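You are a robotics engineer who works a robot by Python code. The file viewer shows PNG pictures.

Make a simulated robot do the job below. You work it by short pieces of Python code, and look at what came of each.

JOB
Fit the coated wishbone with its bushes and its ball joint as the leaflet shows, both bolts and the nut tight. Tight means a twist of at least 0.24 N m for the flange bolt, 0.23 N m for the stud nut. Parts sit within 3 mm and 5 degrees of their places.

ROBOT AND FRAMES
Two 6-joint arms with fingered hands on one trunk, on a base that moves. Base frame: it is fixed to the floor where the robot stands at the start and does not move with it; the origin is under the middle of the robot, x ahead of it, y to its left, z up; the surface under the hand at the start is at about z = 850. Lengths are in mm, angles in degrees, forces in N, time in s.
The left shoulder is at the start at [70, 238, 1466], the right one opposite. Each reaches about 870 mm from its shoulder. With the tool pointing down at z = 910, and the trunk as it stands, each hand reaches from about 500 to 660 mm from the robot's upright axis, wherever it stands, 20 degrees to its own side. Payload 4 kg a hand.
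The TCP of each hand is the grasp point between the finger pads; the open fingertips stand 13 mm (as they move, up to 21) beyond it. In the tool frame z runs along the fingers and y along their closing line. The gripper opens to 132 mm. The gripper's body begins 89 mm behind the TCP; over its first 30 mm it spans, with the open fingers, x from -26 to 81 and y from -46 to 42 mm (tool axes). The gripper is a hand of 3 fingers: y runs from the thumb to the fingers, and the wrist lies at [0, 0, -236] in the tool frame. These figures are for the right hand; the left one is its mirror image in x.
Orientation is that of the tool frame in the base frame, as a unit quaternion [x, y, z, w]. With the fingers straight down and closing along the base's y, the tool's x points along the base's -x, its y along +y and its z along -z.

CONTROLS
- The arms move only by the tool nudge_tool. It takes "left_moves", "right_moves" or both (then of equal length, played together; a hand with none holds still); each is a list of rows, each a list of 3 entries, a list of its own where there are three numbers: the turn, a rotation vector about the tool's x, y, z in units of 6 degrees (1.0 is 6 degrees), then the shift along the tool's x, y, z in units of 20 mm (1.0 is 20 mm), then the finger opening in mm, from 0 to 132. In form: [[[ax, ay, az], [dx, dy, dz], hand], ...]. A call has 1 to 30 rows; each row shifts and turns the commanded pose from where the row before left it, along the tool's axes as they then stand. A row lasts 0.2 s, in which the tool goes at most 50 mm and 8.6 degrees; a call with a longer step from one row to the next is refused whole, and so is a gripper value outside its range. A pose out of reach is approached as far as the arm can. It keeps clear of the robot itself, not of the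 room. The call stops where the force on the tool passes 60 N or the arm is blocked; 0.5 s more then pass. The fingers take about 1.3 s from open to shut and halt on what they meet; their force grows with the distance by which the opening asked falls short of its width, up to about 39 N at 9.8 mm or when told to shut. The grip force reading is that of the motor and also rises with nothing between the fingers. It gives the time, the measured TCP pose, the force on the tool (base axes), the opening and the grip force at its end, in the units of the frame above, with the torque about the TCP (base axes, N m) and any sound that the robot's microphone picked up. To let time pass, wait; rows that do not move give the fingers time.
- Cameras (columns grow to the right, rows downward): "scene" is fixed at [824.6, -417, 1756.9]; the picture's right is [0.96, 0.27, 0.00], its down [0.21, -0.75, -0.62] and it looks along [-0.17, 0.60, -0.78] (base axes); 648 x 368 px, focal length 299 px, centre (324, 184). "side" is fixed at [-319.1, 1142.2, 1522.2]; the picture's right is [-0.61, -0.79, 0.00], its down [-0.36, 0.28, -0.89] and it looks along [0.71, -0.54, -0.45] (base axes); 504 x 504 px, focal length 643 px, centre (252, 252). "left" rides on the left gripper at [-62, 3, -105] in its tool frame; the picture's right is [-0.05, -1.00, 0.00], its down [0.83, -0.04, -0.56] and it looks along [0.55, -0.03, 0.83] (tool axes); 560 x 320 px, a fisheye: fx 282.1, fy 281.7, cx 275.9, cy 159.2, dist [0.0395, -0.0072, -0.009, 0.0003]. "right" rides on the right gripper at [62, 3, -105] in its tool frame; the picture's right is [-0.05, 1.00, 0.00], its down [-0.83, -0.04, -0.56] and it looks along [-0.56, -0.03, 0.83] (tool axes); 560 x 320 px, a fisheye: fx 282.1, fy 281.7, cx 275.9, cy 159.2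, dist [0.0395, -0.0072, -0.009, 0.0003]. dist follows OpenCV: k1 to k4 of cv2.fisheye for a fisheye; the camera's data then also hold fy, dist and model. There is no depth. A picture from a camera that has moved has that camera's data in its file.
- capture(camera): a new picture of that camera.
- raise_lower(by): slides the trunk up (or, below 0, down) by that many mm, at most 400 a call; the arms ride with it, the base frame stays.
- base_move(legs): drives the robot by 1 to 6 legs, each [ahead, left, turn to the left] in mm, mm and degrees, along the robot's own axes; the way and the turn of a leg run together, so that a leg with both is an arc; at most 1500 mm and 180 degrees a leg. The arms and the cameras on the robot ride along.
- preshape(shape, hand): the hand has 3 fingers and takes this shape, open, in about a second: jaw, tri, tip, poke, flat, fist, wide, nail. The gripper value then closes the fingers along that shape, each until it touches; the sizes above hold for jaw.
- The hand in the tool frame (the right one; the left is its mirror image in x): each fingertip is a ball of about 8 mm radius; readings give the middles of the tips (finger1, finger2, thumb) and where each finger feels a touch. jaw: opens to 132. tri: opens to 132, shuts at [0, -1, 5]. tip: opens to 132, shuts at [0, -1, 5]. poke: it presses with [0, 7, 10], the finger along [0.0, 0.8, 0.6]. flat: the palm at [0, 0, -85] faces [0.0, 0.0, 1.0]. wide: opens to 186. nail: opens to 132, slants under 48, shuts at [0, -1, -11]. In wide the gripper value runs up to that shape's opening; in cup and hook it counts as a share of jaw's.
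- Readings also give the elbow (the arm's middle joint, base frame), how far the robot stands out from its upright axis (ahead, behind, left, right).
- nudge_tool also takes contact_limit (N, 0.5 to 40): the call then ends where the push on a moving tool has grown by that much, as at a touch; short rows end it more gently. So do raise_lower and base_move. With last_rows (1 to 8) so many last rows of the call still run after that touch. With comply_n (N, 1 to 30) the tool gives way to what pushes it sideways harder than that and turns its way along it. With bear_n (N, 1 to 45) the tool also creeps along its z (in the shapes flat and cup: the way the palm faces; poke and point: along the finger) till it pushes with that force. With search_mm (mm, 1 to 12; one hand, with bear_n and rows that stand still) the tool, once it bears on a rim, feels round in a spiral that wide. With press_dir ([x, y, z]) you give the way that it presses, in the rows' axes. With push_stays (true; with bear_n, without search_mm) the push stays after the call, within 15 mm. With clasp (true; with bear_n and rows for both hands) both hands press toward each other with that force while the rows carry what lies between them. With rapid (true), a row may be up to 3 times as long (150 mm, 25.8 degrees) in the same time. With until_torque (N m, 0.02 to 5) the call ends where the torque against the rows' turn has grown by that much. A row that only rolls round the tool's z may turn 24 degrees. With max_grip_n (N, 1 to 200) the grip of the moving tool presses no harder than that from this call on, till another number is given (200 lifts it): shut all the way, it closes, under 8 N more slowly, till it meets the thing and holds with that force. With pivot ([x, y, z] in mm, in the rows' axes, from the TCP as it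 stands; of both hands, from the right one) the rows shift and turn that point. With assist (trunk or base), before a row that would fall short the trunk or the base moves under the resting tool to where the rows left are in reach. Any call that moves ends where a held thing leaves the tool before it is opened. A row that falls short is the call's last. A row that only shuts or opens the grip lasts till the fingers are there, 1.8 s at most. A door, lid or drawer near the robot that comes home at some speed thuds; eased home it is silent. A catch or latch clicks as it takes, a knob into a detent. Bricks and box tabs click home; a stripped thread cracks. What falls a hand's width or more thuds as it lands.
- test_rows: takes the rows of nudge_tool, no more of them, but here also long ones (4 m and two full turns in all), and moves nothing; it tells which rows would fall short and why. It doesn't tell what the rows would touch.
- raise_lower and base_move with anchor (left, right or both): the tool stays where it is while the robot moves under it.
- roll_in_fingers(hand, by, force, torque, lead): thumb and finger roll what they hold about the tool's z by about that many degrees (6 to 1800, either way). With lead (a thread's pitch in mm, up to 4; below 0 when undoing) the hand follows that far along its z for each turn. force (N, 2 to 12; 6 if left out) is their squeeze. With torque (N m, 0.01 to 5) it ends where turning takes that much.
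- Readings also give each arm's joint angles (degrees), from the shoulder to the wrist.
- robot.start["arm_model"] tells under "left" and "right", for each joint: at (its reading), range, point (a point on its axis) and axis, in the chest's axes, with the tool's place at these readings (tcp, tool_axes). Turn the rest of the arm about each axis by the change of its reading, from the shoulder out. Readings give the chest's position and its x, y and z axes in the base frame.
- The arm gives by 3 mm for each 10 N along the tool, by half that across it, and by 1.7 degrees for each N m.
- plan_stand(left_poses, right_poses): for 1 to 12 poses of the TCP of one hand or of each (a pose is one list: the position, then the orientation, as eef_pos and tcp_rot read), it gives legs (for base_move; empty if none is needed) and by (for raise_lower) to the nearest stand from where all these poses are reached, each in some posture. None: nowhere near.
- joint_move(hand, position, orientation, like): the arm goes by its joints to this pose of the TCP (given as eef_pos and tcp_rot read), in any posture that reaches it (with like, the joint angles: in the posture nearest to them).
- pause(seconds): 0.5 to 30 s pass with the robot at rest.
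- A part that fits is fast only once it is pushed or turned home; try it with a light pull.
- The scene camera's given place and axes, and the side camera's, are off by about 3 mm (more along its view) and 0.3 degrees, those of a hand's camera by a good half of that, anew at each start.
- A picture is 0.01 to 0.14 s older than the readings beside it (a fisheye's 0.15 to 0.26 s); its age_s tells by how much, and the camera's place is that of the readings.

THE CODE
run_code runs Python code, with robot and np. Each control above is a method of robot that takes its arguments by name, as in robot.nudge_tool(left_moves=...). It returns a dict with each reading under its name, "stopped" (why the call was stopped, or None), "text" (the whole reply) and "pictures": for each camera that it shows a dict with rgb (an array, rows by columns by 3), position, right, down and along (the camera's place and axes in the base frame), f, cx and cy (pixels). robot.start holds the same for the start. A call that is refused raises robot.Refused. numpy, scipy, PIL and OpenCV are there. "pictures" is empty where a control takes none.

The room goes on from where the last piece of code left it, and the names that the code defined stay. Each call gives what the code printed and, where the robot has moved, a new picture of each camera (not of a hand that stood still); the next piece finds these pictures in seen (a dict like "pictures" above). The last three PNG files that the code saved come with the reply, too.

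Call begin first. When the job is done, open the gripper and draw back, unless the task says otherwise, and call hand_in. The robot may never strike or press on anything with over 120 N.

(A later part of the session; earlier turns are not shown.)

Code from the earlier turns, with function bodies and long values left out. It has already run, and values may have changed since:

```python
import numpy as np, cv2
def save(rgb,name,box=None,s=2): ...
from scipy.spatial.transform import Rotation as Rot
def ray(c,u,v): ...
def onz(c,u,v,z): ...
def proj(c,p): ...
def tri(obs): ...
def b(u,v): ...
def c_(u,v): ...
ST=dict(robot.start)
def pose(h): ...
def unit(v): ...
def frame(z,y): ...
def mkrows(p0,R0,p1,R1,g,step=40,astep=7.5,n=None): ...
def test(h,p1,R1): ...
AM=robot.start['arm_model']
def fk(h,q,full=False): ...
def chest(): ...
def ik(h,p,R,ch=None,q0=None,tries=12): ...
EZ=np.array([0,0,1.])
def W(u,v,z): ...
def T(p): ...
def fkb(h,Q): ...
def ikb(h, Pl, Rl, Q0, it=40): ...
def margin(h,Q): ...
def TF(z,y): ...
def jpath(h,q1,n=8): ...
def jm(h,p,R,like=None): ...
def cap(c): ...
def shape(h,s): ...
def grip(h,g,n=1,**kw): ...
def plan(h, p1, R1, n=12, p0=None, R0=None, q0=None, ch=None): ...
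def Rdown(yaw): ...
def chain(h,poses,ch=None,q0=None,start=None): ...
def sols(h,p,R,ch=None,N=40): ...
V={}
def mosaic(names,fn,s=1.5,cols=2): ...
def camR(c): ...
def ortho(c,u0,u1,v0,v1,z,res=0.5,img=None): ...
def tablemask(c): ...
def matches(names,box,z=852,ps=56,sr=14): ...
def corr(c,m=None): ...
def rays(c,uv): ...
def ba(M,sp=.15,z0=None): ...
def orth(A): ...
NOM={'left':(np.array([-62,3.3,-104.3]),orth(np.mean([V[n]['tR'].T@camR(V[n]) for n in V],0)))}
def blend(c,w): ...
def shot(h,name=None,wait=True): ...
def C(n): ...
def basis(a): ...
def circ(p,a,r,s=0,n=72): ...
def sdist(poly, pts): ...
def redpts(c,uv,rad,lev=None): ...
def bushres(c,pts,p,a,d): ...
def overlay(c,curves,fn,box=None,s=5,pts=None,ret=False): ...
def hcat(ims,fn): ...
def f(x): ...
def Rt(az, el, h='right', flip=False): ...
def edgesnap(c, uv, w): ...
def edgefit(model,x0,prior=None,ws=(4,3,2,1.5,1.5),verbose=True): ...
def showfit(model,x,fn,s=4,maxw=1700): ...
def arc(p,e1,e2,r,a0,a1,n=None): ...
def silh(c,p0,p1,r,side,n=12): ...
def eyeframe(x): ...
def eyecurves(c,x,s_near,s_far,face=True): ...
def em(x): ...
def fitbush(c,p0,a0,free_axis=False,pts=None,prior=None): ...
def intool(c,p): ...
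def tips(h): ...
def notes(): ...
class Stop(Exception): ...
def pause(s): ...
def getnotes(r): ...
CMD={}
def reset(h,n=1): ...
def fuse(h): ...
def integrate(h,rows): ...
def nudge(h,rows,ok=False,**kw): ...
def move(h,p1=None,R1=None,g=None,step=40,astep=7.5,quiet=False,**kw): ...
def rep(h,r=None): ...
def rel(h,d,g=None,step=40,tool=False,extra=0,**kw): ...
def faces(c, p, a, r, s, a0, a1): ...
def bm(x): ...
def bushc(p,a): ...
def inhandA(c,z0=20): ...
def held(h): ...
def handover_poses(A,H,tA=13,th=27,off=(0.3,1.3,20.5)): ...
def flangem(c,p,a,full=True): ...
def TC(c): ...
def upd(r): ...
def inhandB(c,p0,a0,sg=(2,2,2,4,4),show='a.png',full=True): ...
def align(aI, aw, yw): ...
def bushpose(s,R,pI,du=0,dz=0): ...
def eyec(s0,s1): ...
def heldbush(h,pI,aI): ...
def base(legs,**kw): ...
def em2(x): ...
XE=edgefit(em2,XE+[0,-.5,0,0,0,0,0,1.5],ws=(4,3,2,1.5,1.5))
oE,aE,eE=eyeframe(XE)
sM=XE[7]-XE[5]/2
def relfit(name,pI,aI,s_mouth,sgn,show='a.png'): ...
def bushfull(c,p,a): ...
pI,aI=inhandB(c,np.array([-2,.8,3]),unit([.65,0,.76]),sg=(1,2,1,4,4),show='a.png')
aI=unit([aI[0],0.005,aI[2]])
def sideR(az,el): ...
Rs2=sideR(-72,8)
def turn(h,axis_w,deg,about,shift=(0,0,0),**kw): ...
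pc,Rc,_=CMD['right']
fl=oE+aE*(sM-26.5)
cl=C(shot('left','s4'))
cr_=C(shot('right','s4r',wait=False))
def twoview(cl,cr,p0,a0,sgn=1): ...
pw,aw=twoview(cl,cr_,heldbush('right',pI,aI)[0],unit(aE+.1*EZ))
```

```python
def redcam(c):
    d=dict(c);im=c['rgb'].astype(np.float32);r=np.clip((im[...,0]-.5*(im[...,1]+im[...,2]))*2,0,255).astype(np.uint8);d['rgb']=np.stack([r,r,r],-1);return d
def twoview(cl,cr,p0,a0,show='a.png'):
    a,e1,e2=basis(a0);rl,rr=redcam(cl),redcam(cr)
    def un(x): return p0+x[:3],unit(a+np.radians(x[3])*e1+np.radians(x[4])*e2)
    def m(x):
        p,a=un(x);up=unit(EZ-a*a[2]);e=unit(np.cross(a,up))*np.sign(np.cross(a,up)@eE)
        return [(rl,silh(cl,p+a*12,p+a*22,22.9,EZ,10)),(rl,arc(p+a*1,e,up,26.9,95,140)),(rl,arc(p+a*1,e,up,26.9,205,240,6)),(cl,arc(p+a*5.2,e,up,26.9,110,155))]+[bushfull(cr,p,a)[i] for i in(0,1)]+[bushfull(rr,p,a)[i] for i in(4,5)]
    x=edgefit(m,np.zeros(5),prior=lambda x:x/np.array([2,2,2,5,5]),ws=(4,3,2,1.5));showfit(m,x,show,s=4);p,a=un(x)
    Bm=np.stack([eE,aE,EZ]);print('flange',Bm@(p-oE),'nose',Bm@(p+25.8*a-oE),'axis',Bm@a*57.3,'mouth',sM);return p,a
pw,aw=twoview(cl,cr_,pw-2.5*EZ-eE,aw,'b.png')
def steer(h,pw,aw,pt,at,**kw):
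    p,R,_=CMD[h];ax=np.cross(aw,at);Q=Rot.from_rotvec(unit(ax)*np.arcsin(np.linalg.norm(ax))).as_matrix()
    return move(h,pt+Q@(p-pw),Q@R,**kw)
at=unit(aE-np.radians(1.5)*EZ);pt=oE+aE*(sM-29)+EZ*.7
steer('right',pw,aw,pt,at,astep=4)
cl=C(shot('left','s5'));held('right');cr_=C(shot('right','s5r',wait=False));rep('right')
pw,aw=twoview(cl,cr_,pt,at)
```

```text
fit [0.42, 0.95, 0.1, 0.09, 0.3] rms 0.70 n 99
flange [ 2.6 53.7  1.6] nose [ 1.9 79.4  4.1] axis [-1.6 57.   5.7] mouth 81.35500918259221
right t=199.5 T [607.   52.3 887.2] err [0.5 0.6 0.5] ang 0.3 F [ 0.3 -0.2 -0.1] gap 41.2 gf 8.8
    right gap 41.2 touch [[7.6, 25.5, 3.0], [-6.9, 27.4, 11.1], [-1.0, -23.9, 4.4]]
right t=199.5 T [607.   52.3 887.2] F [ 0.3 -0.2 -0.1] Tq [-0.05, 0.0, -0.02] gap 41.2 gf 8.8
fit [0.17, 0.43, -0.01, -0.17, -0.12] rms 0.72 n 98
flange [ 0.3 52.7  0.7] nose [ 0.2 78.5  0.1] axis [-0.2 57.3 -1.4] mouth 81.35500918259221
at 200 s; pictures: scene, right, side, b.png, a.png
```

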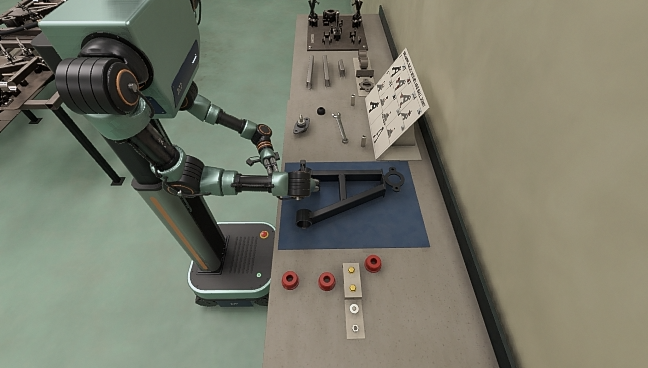

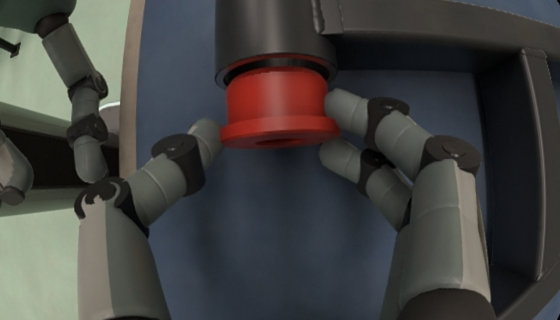

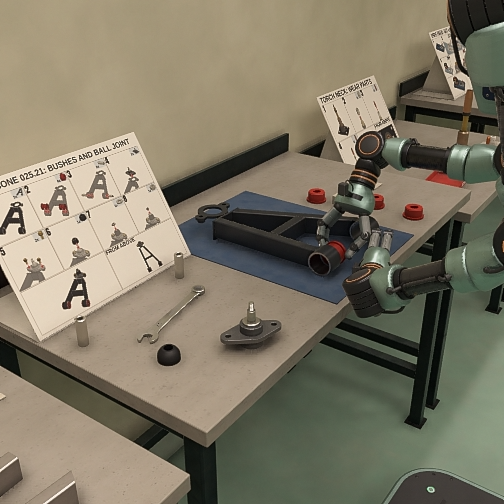

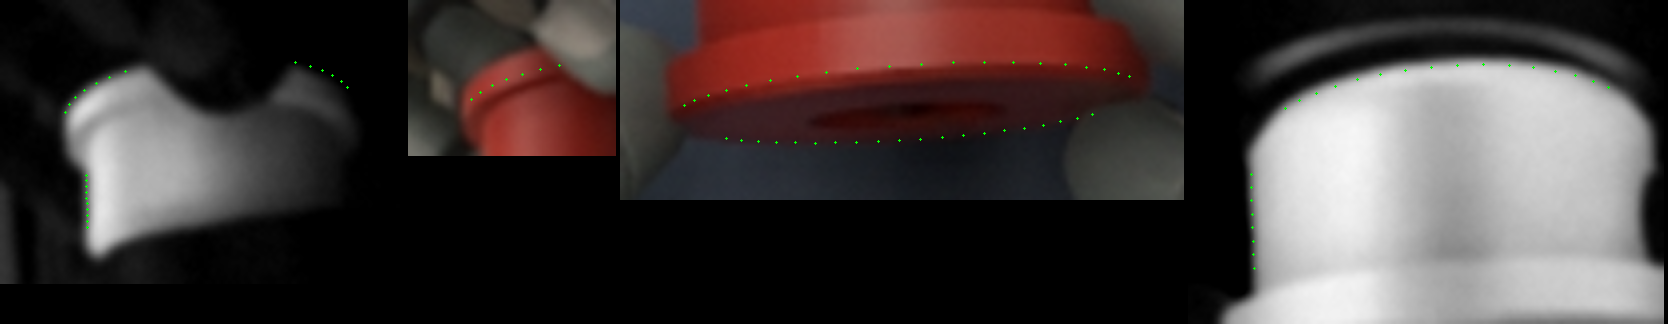

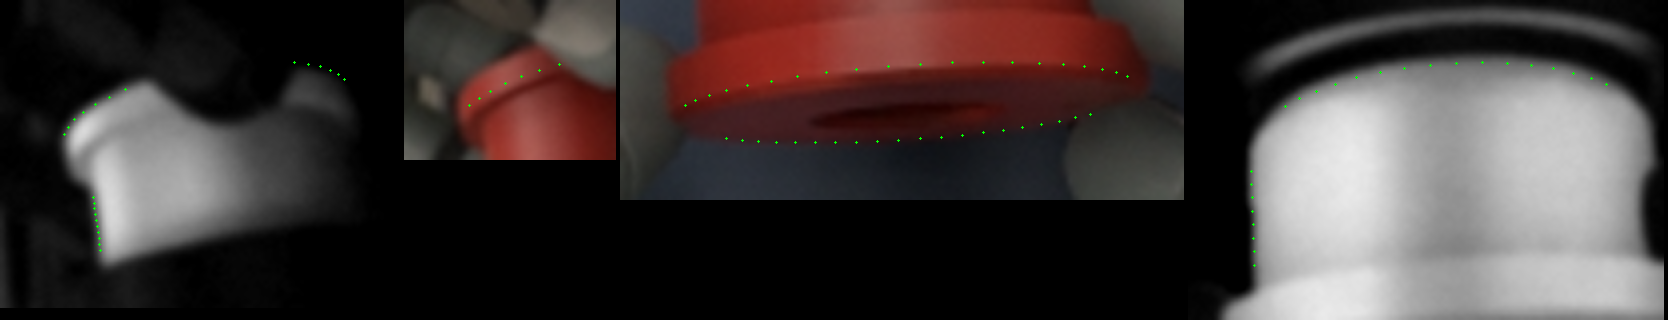

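```python
for i in range(4):
    r=rel('right',T(aE)*3,step=1,contact_limit=4,extra=1);tips('right')
    if r['stopped']: break
cl=C(shot('left','s6'));cr_=C(shot('right','s6r',wait=False))
fl=oE+aE*(sM-25)
hcat([overlay(cl,[circ(oE+aE*sM,aE,XE[3]),circ(fl,aE,26.9,1)],None,s=7),overlay(cr_,[circ(oE+aE*sM,aE,XE[3]),circ(fl,aE,26.9,1)],None,s=5)],'a.png')
```

```text
right t=201.1 T [606.2  55.1 886.1] F [ 0.5 -0.5  0.2] Tq [-0.02, -0.01, 0.02] gap 41.0 gf 7.5
   tips [[12.3, 28.2, 5.0], [-12.6, 27.3, 5.3], [0.2, -29.7, 4.0]] touch [[8.0, 25.0, 3.9], [-6.0, 27.1, 10.4], [0.1, -24.2, 4.2]] gap 41.0 gf 7.5
right t=202.1 T [606.3  55.1 886.1] F [-0.5 -0.5 -0.7] Tq [0.02, -0.01, 0.04] gap 41.0 gf 8.3
   tips [[12.3, 28.2, 5.0], [-12.6, 27.3, 5.3], [0.2, -29.7, 4.0]] touch [[7.7, 25.8, 4.6], [-6.5, 26.0, 11.0], [-0.8, -24.6, 5.1]] gap 41.0 gf 8.3
   (cmd reset, off by [ 1.4 -5.1 -0.5] )
right t=203.1 T [606.3  55.1 886.1] F [-0.8  1.  -0.8] Tq [-0.05, -0.03, -0.01] gap 41.0 gf 7.9
   tips [[12.3, 28.2, 5.0], [-12.6, 27.3, 5.3], [0.2, -29.7, 4.0]] touch [[8.1, 24.9, 4.1], [-5.4, 26.7, 11.2], [0.1, -23.9, 4.8]] gap 41.0 gf 7.9
right t=204.1 T [606.3  55.1 886.1] F [ 0.6  1.2 -0.4] Tq [0.01, 0.03, 0.01] gap 41.0 gf 7.2
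   tips [[12.3, 28.2, 5.0], [-12.6, 27.3, 5.3], [0.2, -29.7, 4.0]] touch [[8.3, 24.6, 4.3], [-6.7, 27.0, 10.8], [0.3, -24.3, 4.9]] gap 41.0 gf 7.2
at 205 s; pictures: scene, side, a.png
```

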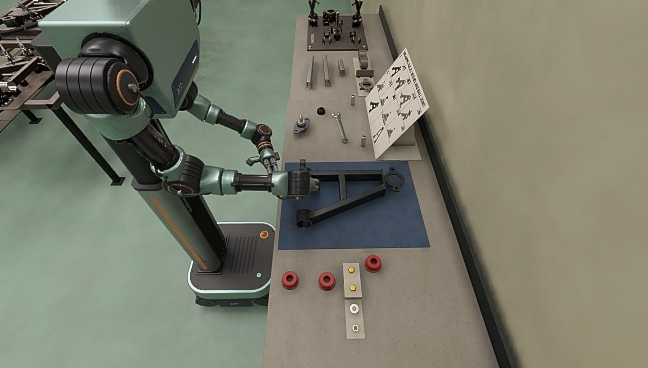

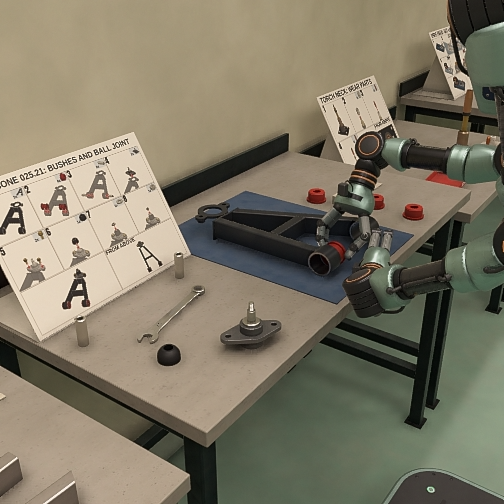

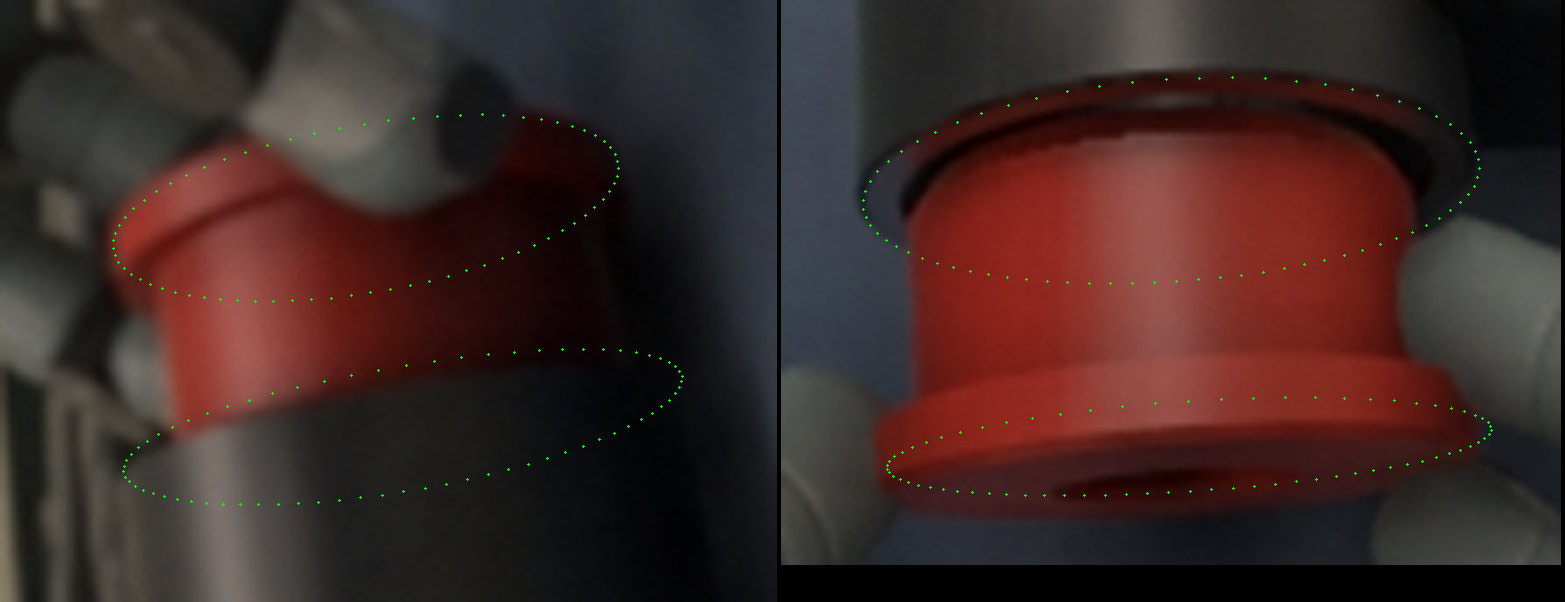

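```python
reset('right');print(test('right',pose('right')[0]+20*aE,pose('right')[1]));print(ST['right_joint angles'])
rel('right',T(aE)*-7+[0,0,5],step=3)
base([[0,70,0]],anchor='right');held('right');rep('right');rep('left')
print(test('right',pose('right')[0]+40*aE,pose('right')[1]));print(ST['right_joint angles'])
```

```text
right hand would fall short: row 1 (row 1: the arm would meet the robot's body; short by 20.0 mm and 0.0 degrees; no clear posture reaches the last pose from here; it does with the base 71.0 mm ahead and 71.0 to the left; it does with the tool turned by [8.0, 11.0, 6.0] degrees about the base axes; with assist the robot looks for a place from which the rows are in reach)
right fingertips at the last pose, as now bent (base frame): [[582.0, 267.0, 889.0], [587.0, 249.0, 875.0], [529.0, 241.0, 882.0]]
[-1.1, -10.0, 0.0, 88.0, 27.5, -87.0, -1.2]
right t=205.5 T [606.1  47.1 892.4] F [ 0.8  0.1 -0.3] Tq [0.0, -0.02, 0.01] gap 41.0 gf 7.9
base [196.  159.5] 16.4 chest z 1437.3
    right gap 41.0 touch [[7.9, 24.8, 3.9], [-5.7, 26.4, 11.0], [0.5, -22.7, 4.4]]
right t=207.4 T [604.9  48.3 892.6] F [-0.7 -0.8  0.3] Tq [-0.06, -0.01, 0.0] gap 41.0 gf 8.6
left t=207.4 T [506.  117.7 905.2] F [ 0.1  0.2 -0.2] Tq [-0.0, 0.02, 0.01] gap 49.8 gf 0.1
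every row is in reach
right fingertips at the last pose, as now bent (base frame): [[577.0, 280.0, 895.0], [582.0, 261.0, 880.0], [524.0, 254.0, 888.0]]
[-1.5, 2.2, 0.0, 90.5, 39.2, -88.9, -0.2]
at 207 s; pictures: scene, right, left, side
```

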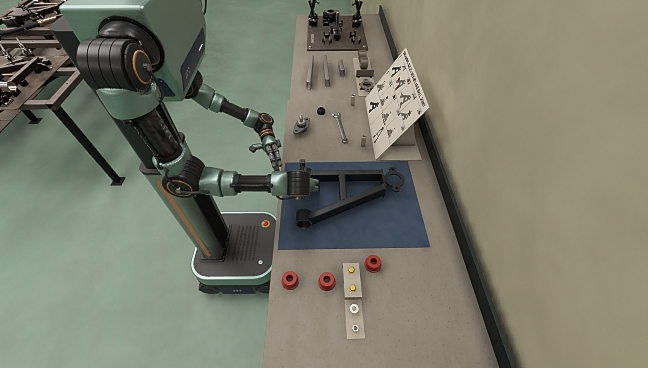

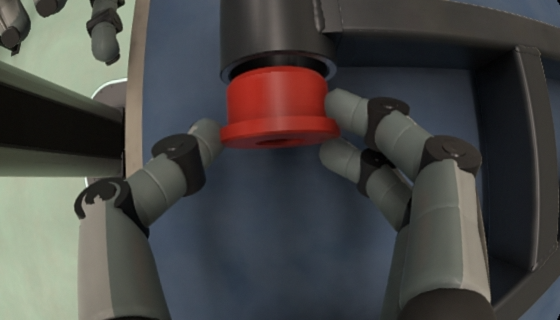

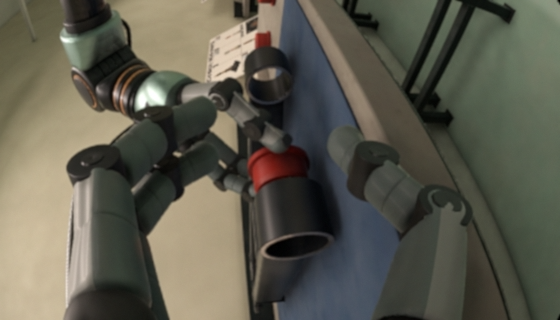

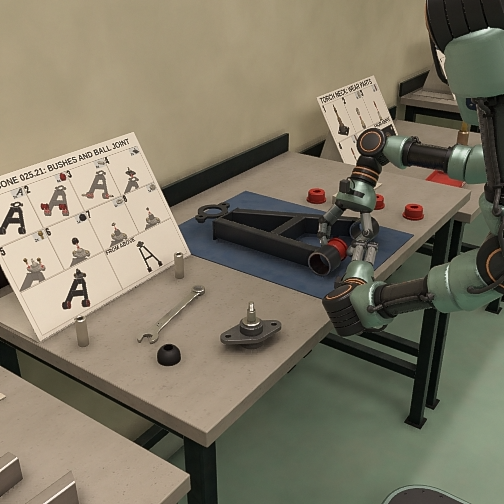

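```python
def regcam(c,fn,sg=1.0):
    def sh(x): d=dict(c);d['position']=c['position']+x;return d
    def m(x): d=sh(x);return [(d,k) for k in fn(d)]
    x=edgefit(m,np.zeros(3),prior=lambda x:x/sg,ws=(3,2,1.5));return sh(x)
def regL(c): return regcam(c,lambda d:[arc(oE+aE*(sM+XE[5]),eE,EZ,XE[4],0,354),silh(d,oE+aE*(sM+4),oE+aE*(sM+40),XE[3],EZ),arc(oE+aE*sM,eE,EZ,XE[3],130,200)])
def regR(c): return regcam(c,lambda d:[arc(oE+aE*sM,eE,EZ,XE[3],40,170),silh(d,oE+aE*(sM+4),oE+aE*(sM+25),XE[3],-eE)])
def meas(p0,a0):
    cl=regL(C(shot('left')));cr_=regR(C(shot('right',wait=False)));return twoview(cl,cr_,p0,a0)
pc,Rc,_=CMD['right'];tp_,tR_=V['s5r']['tp'],V['s5r']['tR'];pI=tR_.T@(pw-tp_);aI=tR_.T@aw
pt=oE+aE*(sM-29)+EZ*.7;steer('right',pc+Rc@pI,Rc@aI,pt,at)
pw,aw=meas(pt,at)
steer('right',pw,aw,pt,at)
for i in range(4):
    r=rel('right',T(aE)*3,step=1,contact_limit=4,extra=1);tips('right')
    if r['stopped']: break
c=shot('right','s7r');save(c['rgb'],'b.png',(170,0,390,180),5)
```

```text
right t=208.0 T [606.3  52.5 887. ] err [-0.4  0.5 -0.2] ang 0.2 F [-0.3 -0.2 -0.2] gap 41.0 gf 8.3
fit [-3.42, -0.89, -0.33] rms 0.77 n 84
fit [-0.16, -0.86, -0.53] rms 0.45 n 33
fit [0.35, -1.0, -0.04, 0.22, -0.81] rms 0.55 n 98
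flange [ 0.  51.3  0.7] nose [ 0.1 77.1  0.3] axis [ 0.2 57.3 -0.7] mouth 81.35500918259221
right t=209.6 T [607.1  53.9 888.1] err [0.7 0.6 1. ] ang 0.2 F [-0.1 -1.4  1.4] gap 41.0 gf 8.1
right t=210.6 T [606.4  55.4 887.4] F [ 0.1 -0.4  1.1] Tq [-0.04, -0.01, -0.02] gap 41.0 gf 8.1
   tips [[12.3, 28.2, 5.0], [-12.6, 27.3, 5.3], [0.2, -29.7, 4.0]] touch [[7.8, 25.2, 4.7], [-5.6, 27.4, 12.2], [-0.5, -22.6, 5.0]] gap 41.0 gf 8.1
   !! ["stopped in row 4 (right hand): the force on the tool changed by as much as was asked; the commanded pose now lies on the row's line, as far along as the tool got"]
right t=212.1 T [606.   58.7 887.2] F [ 1.1 -1.7  1. ] Tq [-0.02, 0.01, -0.01] gap 40.8 gf 8.0
   tips [[12.3, 28.2, 5.0], [-12.6, 27.3, 5.3], [0.2, -29.7, 4.0]] touch [[8.4, 25.3, 3.9], [-7.0, 27.5, 12.1], [-0.2, -22.8, 5.5]] gap 40.8 gf 8.0
at 213 s; pictures: scene, right, side, a.png, b.png
```

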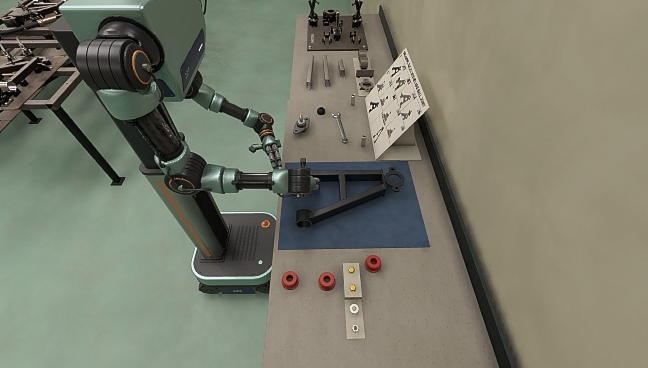

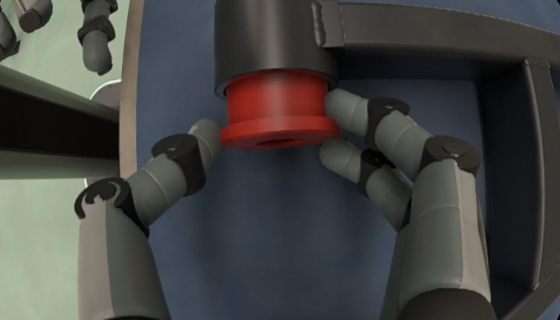

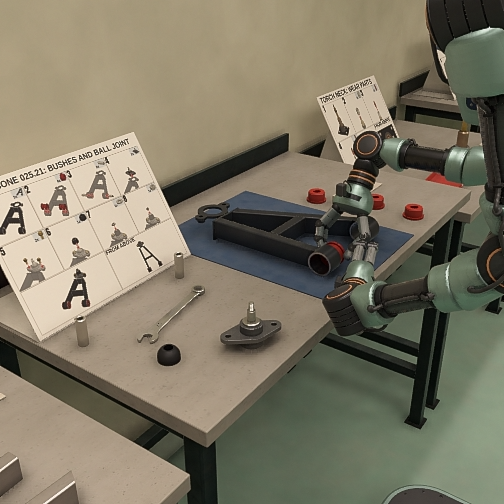

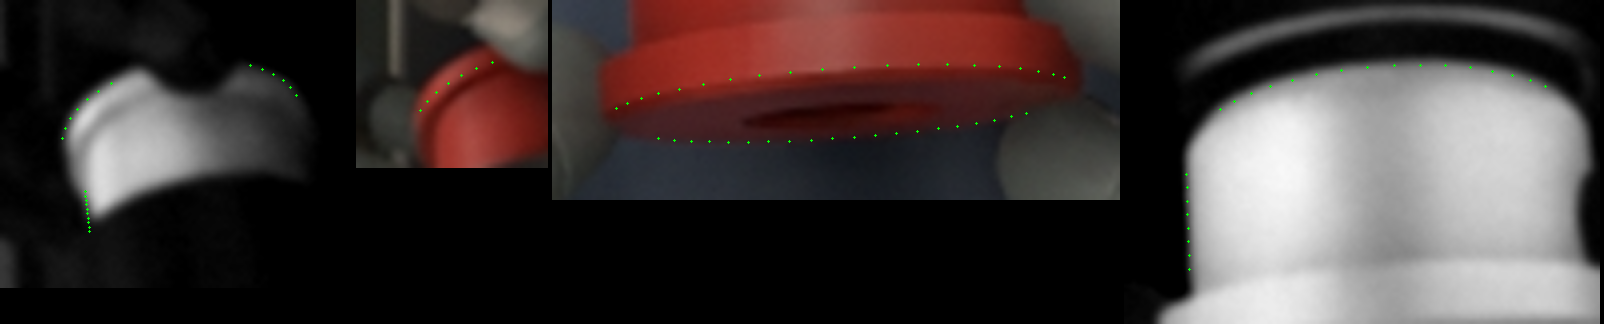

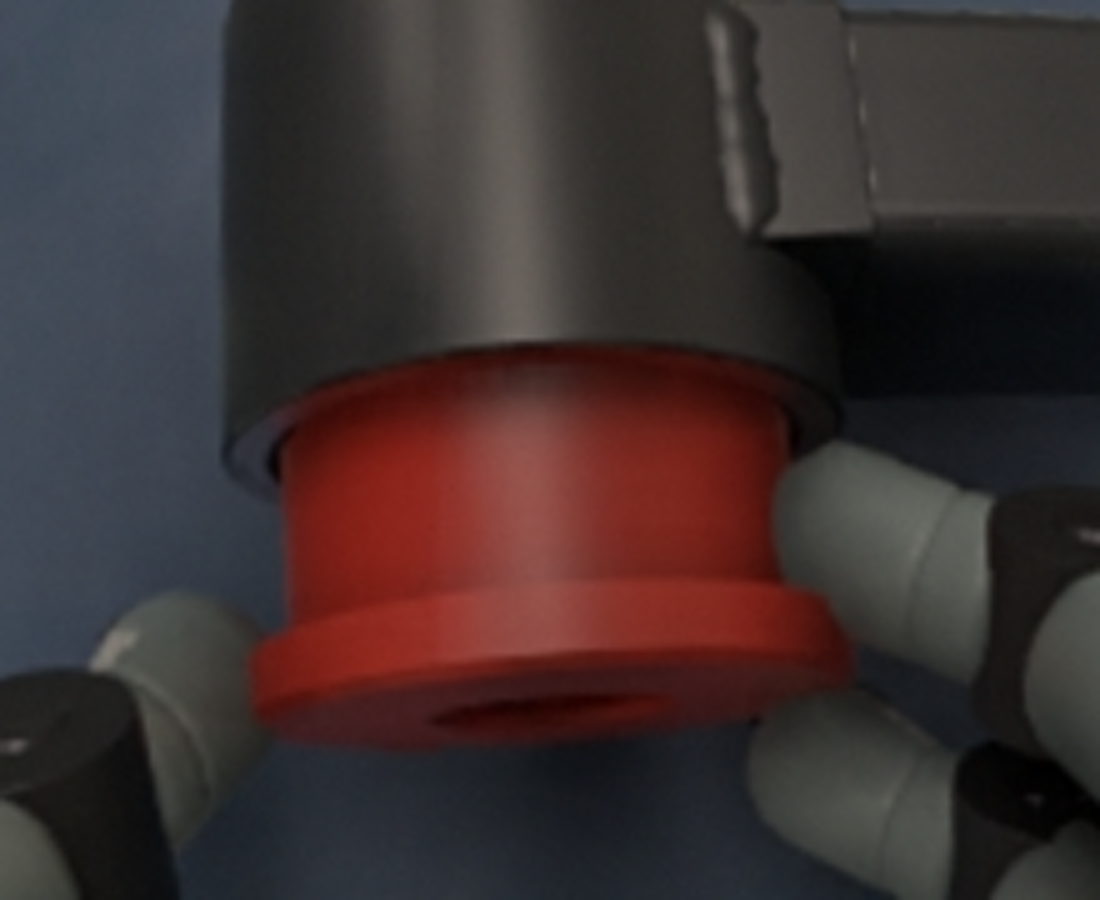

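```python
def mf(h): return T(ST.get(h+'_mean force',ST[h+'_ft_force']))
ref=shot('left',wait=False)['rgb']
for i in range(5):
    nudge('right',[[[0,0,0],list(CMD['right'][1].T@aE/20),0.]]+[[[0,0,0],[0,0,0],0.]]*4)
    print(T(pose('right')[0]),mf('right'),ST['right_touch'])
    if abs(mf('right')[1])>7: break
c=shot('right','s8r');save(c['rgb'],'b.png',(170,0,390,180),5)
now=shot('left',wait=False)['rgb'];mosaic([ref[120:290,210:380],now[120:290,210:380]],'a.png',s=4)
```

```text
[606.   58.8 887.3] [ 0.1 -1.8  0.8] [[7.4, 25.4, 3.8], [-6.6, 28.0, 12.6], [-0.1, -23.4, 5.0]]
[606.1  59.2 887.2] [-0.1 -3.2  2.6] [[8.1, 24.9, 4.1], [-7.7, 26.9, 10.9], [-0.9, -24.4, 4.7]]
[607.7  59.5 888.1] [-0.1 -4.3  3.3] [[8.2, 25.5, 4.1], [-7.2, 26.6, 10.7], [-0.3, -24.5, 4.5]]
[608.   61.5 887.6] [-0.5 -4.8  2.5] [[12.1, 26.4, 8.6], [-6.2, 26.0, 10.2], [0.1, -24.2, 5.6]]
[608.   61.6 887.6] [-0.7 -5.7  2.5] [[13.4, 25.6, 10.2], [-5.7, 26.5, 11.1], [-0.3, -24.1, 4.4]]
at 219 s; pictures: scene, side, b.png, a.png
```

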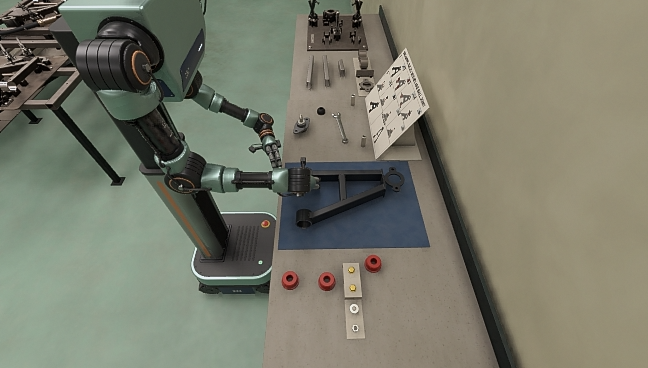

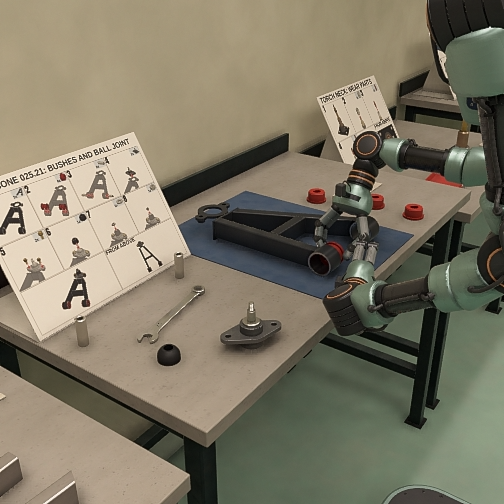

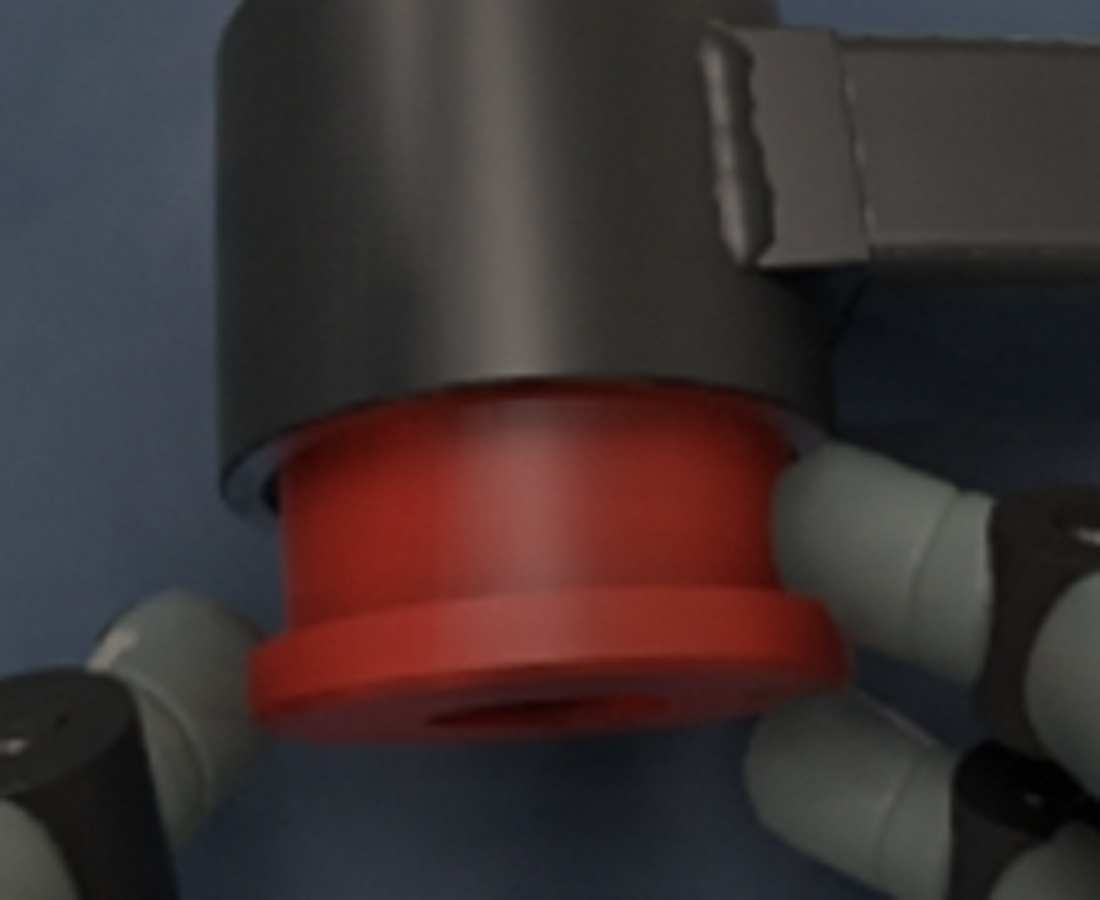

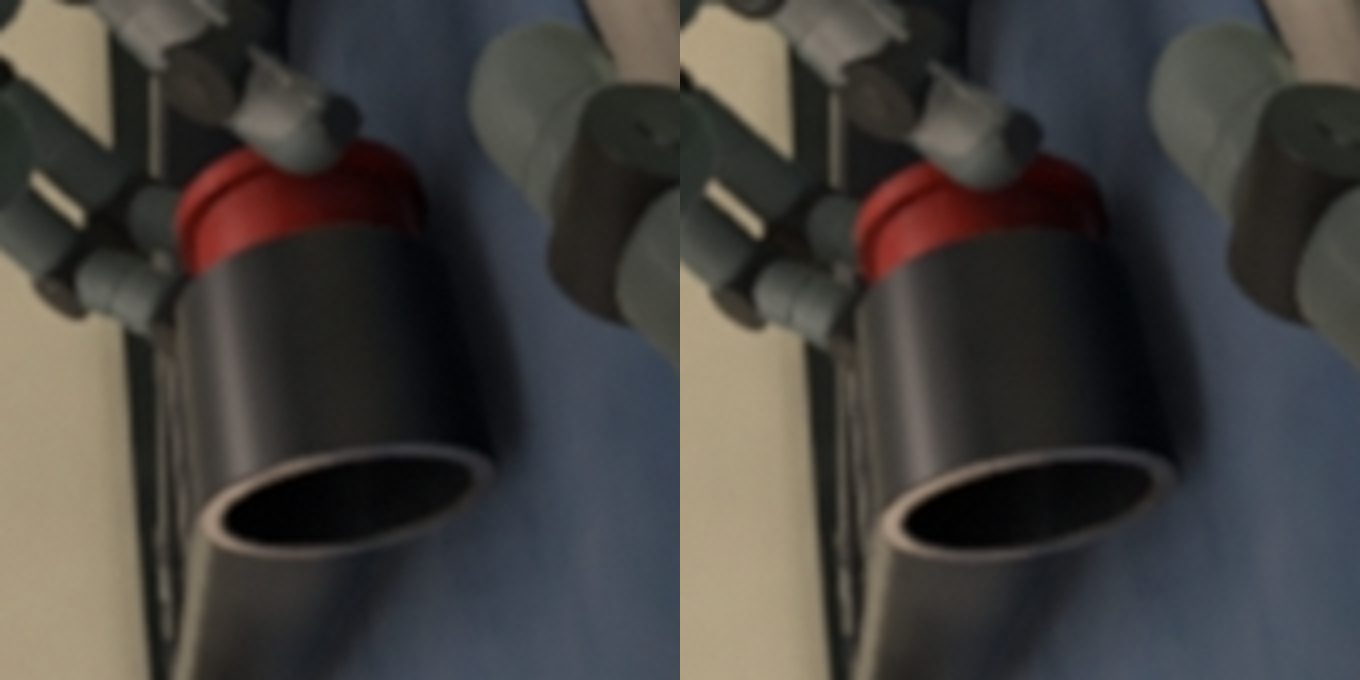

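```python
rel('right',T(aE)*-1.2+[0,0,.5],extra=2);print(mf('right'))
grip('right',46,n=2,ok=True);grip('right',56,ok=True);grip('right',72);tips('right')
rel('right',[0,-15,35],step=10)
c=shot('right','s9r');save(c['rgb'],'b.png',(170,0,390,180),5)
now=shot('left',wait=False)['rgb'];mosaic([ref[120:290,210:380],now[120:290,210:380]],'a.png',s=4)
```

```text
right t=219.3 T [607.9  61.6 887.7] F [-0.2 -3.2  0.8] Tq [-0.03, -0.03, -0.1] gap 41.0 gf 7.5
[ 0.  -4.2  0.6]
   tips [[12.3, 43.5, 5.6], [-11.8, 43.1, 4.9], [0.5, -44.7, 3.5]] touch None gap 71.4 gf 0.1
right t=223.5 T [607.1  47.6 923.5] F [-0.2 -0.1  0.8] Tq [0.0, 0.0, -0.03] gap 71.5 gf 0.1
at 224 s; pictures: scene, right, side, b.png, a.png
```

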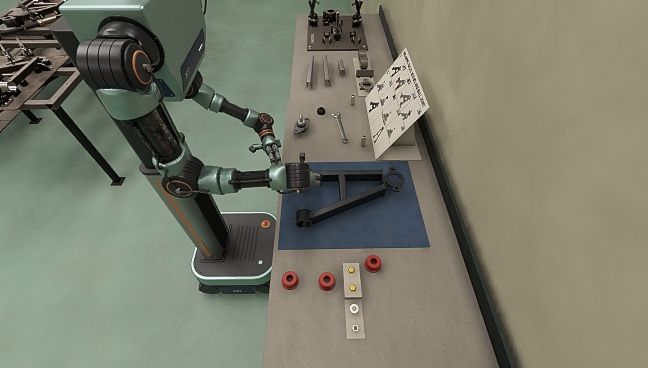

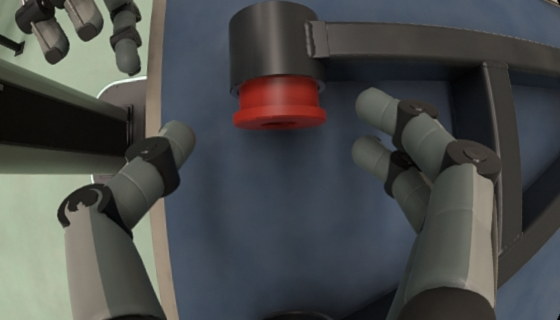

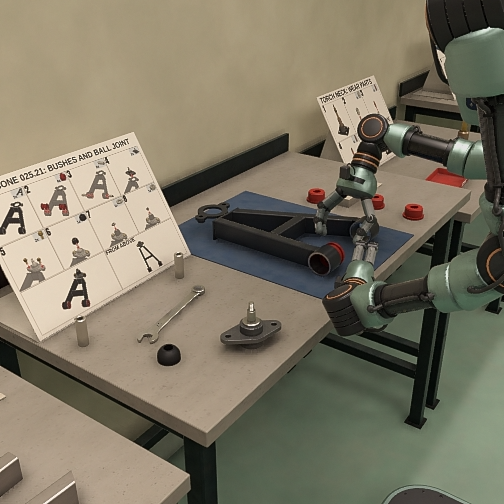

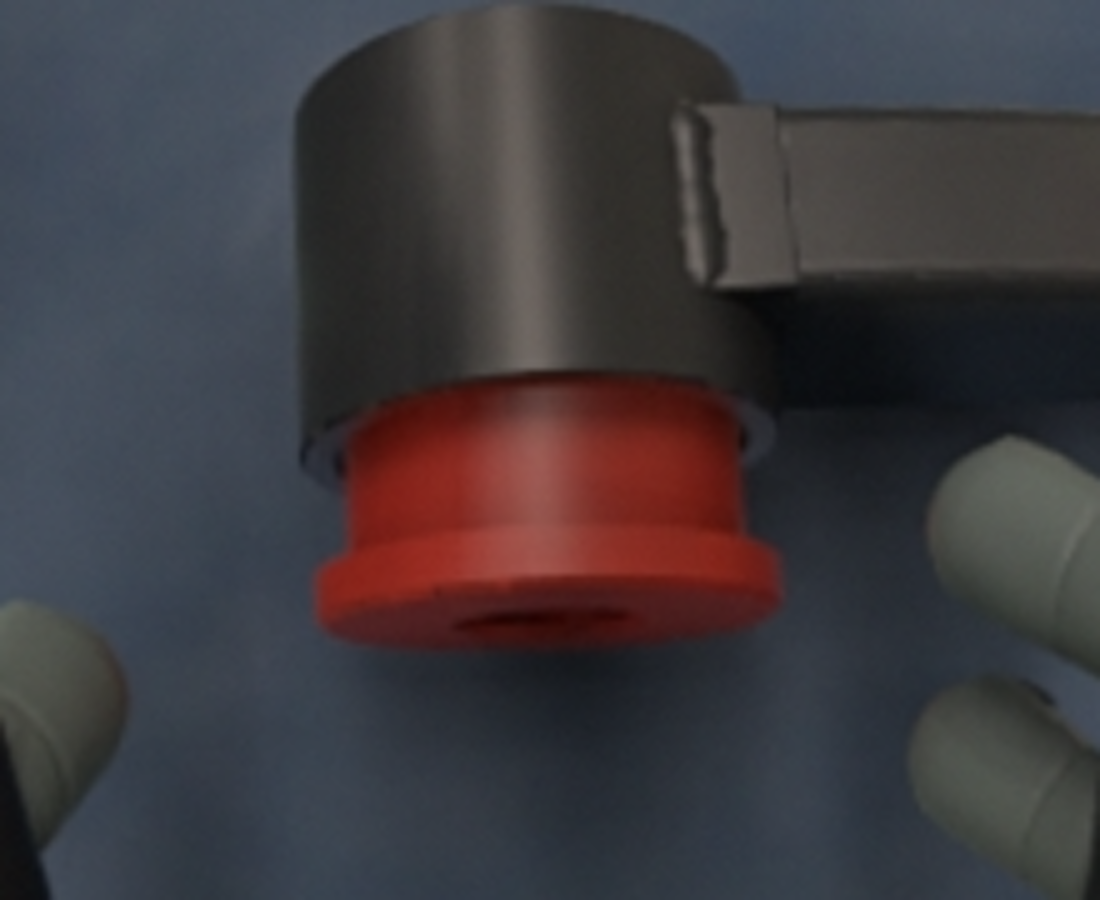

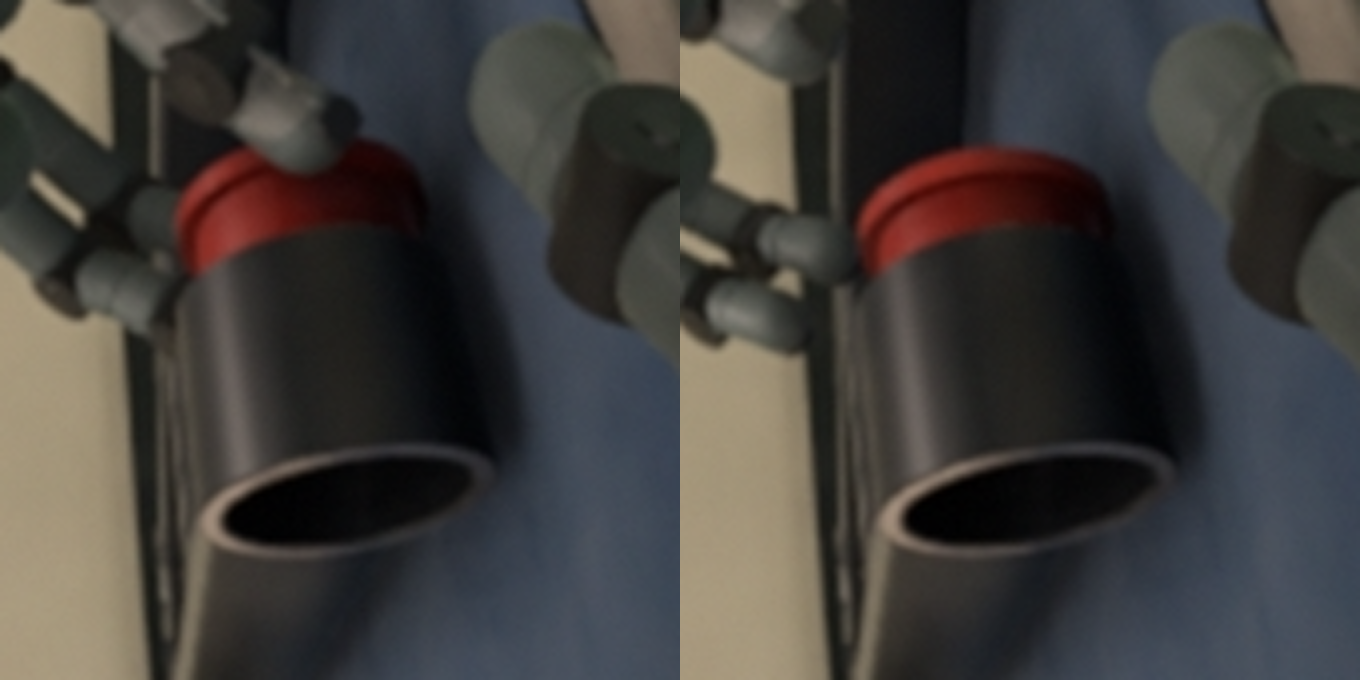

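```python
def Rpush(sgn,lam):
    l=np.radians(lam);d=aE*sgn;return frame(d*np.sin(l)-EZ*np.cos(l),-d*np.cos(l)-EZ*np.sin(l))
Rp=Rpush(1,25);g=84;tipT=np.array([0,g/2+8-.5,5])
pp=oE+aE*(60.5-8-8)+EZ*.8-Rp@tipT
chain('right',[(pp+[0,0,70],Rp),(pp,Rp),(pp+30*aE,Rp)])
move('right',CMD['right'][0]+[0,0,45],g=g,max_grip_n=30,quiet=True)
move('right',pp+[0,0,70],Rp,quiet=True)
move('right',pp+[0,0,10],Rp,step=20,quiet=True)
move('right',pp,Rp,step=3,contact_limit=3);tips('right')
c=C(shot('right','p1'));overlay(c,[circ(oE+aE*sM,aE,XE[3]),circ(oE+aE*60.5,aE,26.5),c['tp']+c['tips']@c['tR'].T],'a.png',box=(100,0,460,240),s=3)
```

```text
[609.2  87.2 976.5] err 0.0 margin 7.2 [   0.8  -15.8    0.   106.     9.5 -106.8   92.6]
   [609.2  87.2 906.5] err 0.0 margin 7.5 [ -0.4 -12.7   0.   94.9  12.2 -94.7  90.5]
   [609.1 117.2 906.5] err 0.0 margin 5.2 [ -0.4 -17.8   0.   93.5   7.1 -93.4  89.9]
   !! ["right hand out of reach, approached as far as the arm can: row 9 (row 9: the arm would meet the robot's body; short by 3.0 mm and 6.0 degrees)"]
   !! ["right hand out of reach, approached as far as the arm can: row 1 (row 1: the arm would meet the robot's body; short by 12.0 mm and 6.0 degrees)"]
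   !! ["right hand out of reach, approached as far as the arm can: row 3 (row 3: the arm would meet the robot's body; short by 3.0 mm and 1.0 degrees)"]
right t=228.8 T [607.2  74.1 970.1] err [ -2.  -13.2  63.6] ang 26.7 F [ 0.8  0.3 -0.4] gap 83.9 gf 0.1
   tips [[11.9, 50.1, 6.0], [-12.4, 50.6, 5.4], [-0.2, -50.9, 3.7]] touch None gap 83.9 gf 0.1
at 229 s; pictures: scene, right, side, a.png
```

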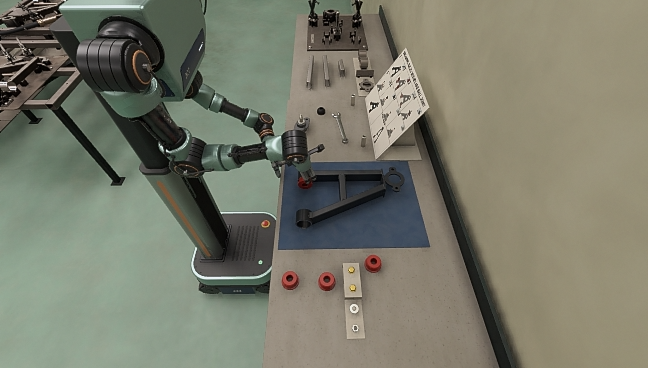

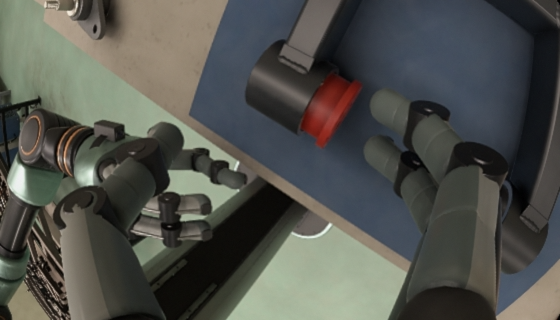

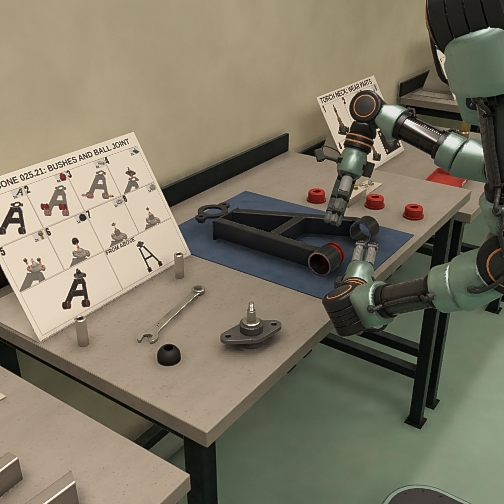

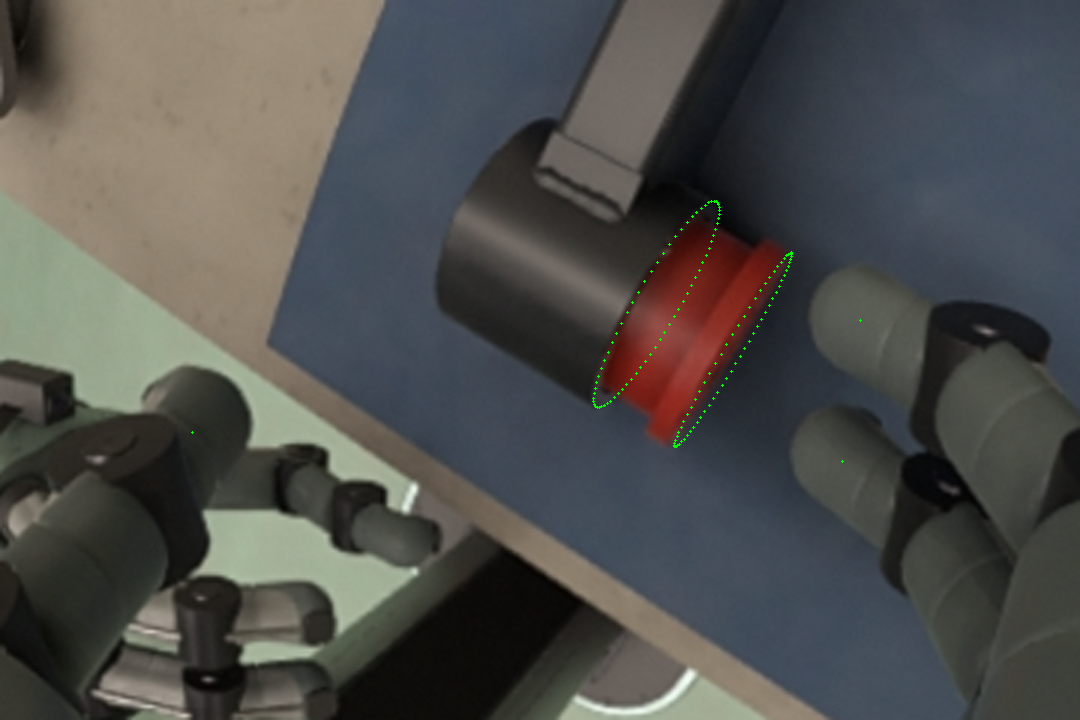

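```python
import copy
AM=copy.deepcopy(AM)
for h in AM: AM[h]['range'][1][0]=-9.0
_move=move
def move(h,p1=None,R1=None,g=None,check=True,**kw):
    p0,R0,_=CMD[h];p1=p0 if p1 is None else np.array(p1,float);R1=R0 if R1 is None else R1
    if check:
        e,m,q=plan(h,p1,R1,p0=p0,R0=R0)
        if e>2: raise Stop('plan fails %s %s %s'%(e,m,q))
    r=_move(h,p1,R1,g=g,**kw)
    if 'out of reach' in r['text']: raise Stop('out of reach')
    return r
rel('left',[0,0,70])
base([[0,130,0]],anchor='right')
move('right',pp+[0,0,70],Rp,quiet=True)
move('right',pp+[0,0,10],Rp,step=20,quiet=True)
move('right',pp,Rp,step=3,contact_limit=3);tips('right')
c=C(shot('right','p1'));overlay(c,[circ(oE+aE*sM,aE,XE[3]),circ(oE+aE*60.5,aE,26.5),c['tp']+c['tips']@c['tR'].T],'a.png',box=(100,0,460,240),s=3)
```

```text
!! ["left hand out of reach, approached as far as the arm can: row 2 (row 2: the arm would meet the robot's body; short by 30.0 mm and 0.0 degrees)"]
left t=230.5 T [505.1 116.4 947.1] F [ 0.5 -0.4  0.1] Tq [0.01, -0.03, 0.01] gap 49.8 gf 0.0
base [196.  290.7] 16.9 chest z 1437.3
right t=237.9 T [610.6  88.7 904.7] err [ 1.4  1.5 -1.8] ang 0.2 F [-0.2 -0.   0.1] gap 83.9 gf 0.0
   tips [[11.9, 50.1, 6.0], [-12.4, 50.6, 5.4], [-0.2, -50.9, 3.7]] touch None gap 83.9 gf 0.0
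at 238 s; pictures: scene, right, left, side, a.png
```

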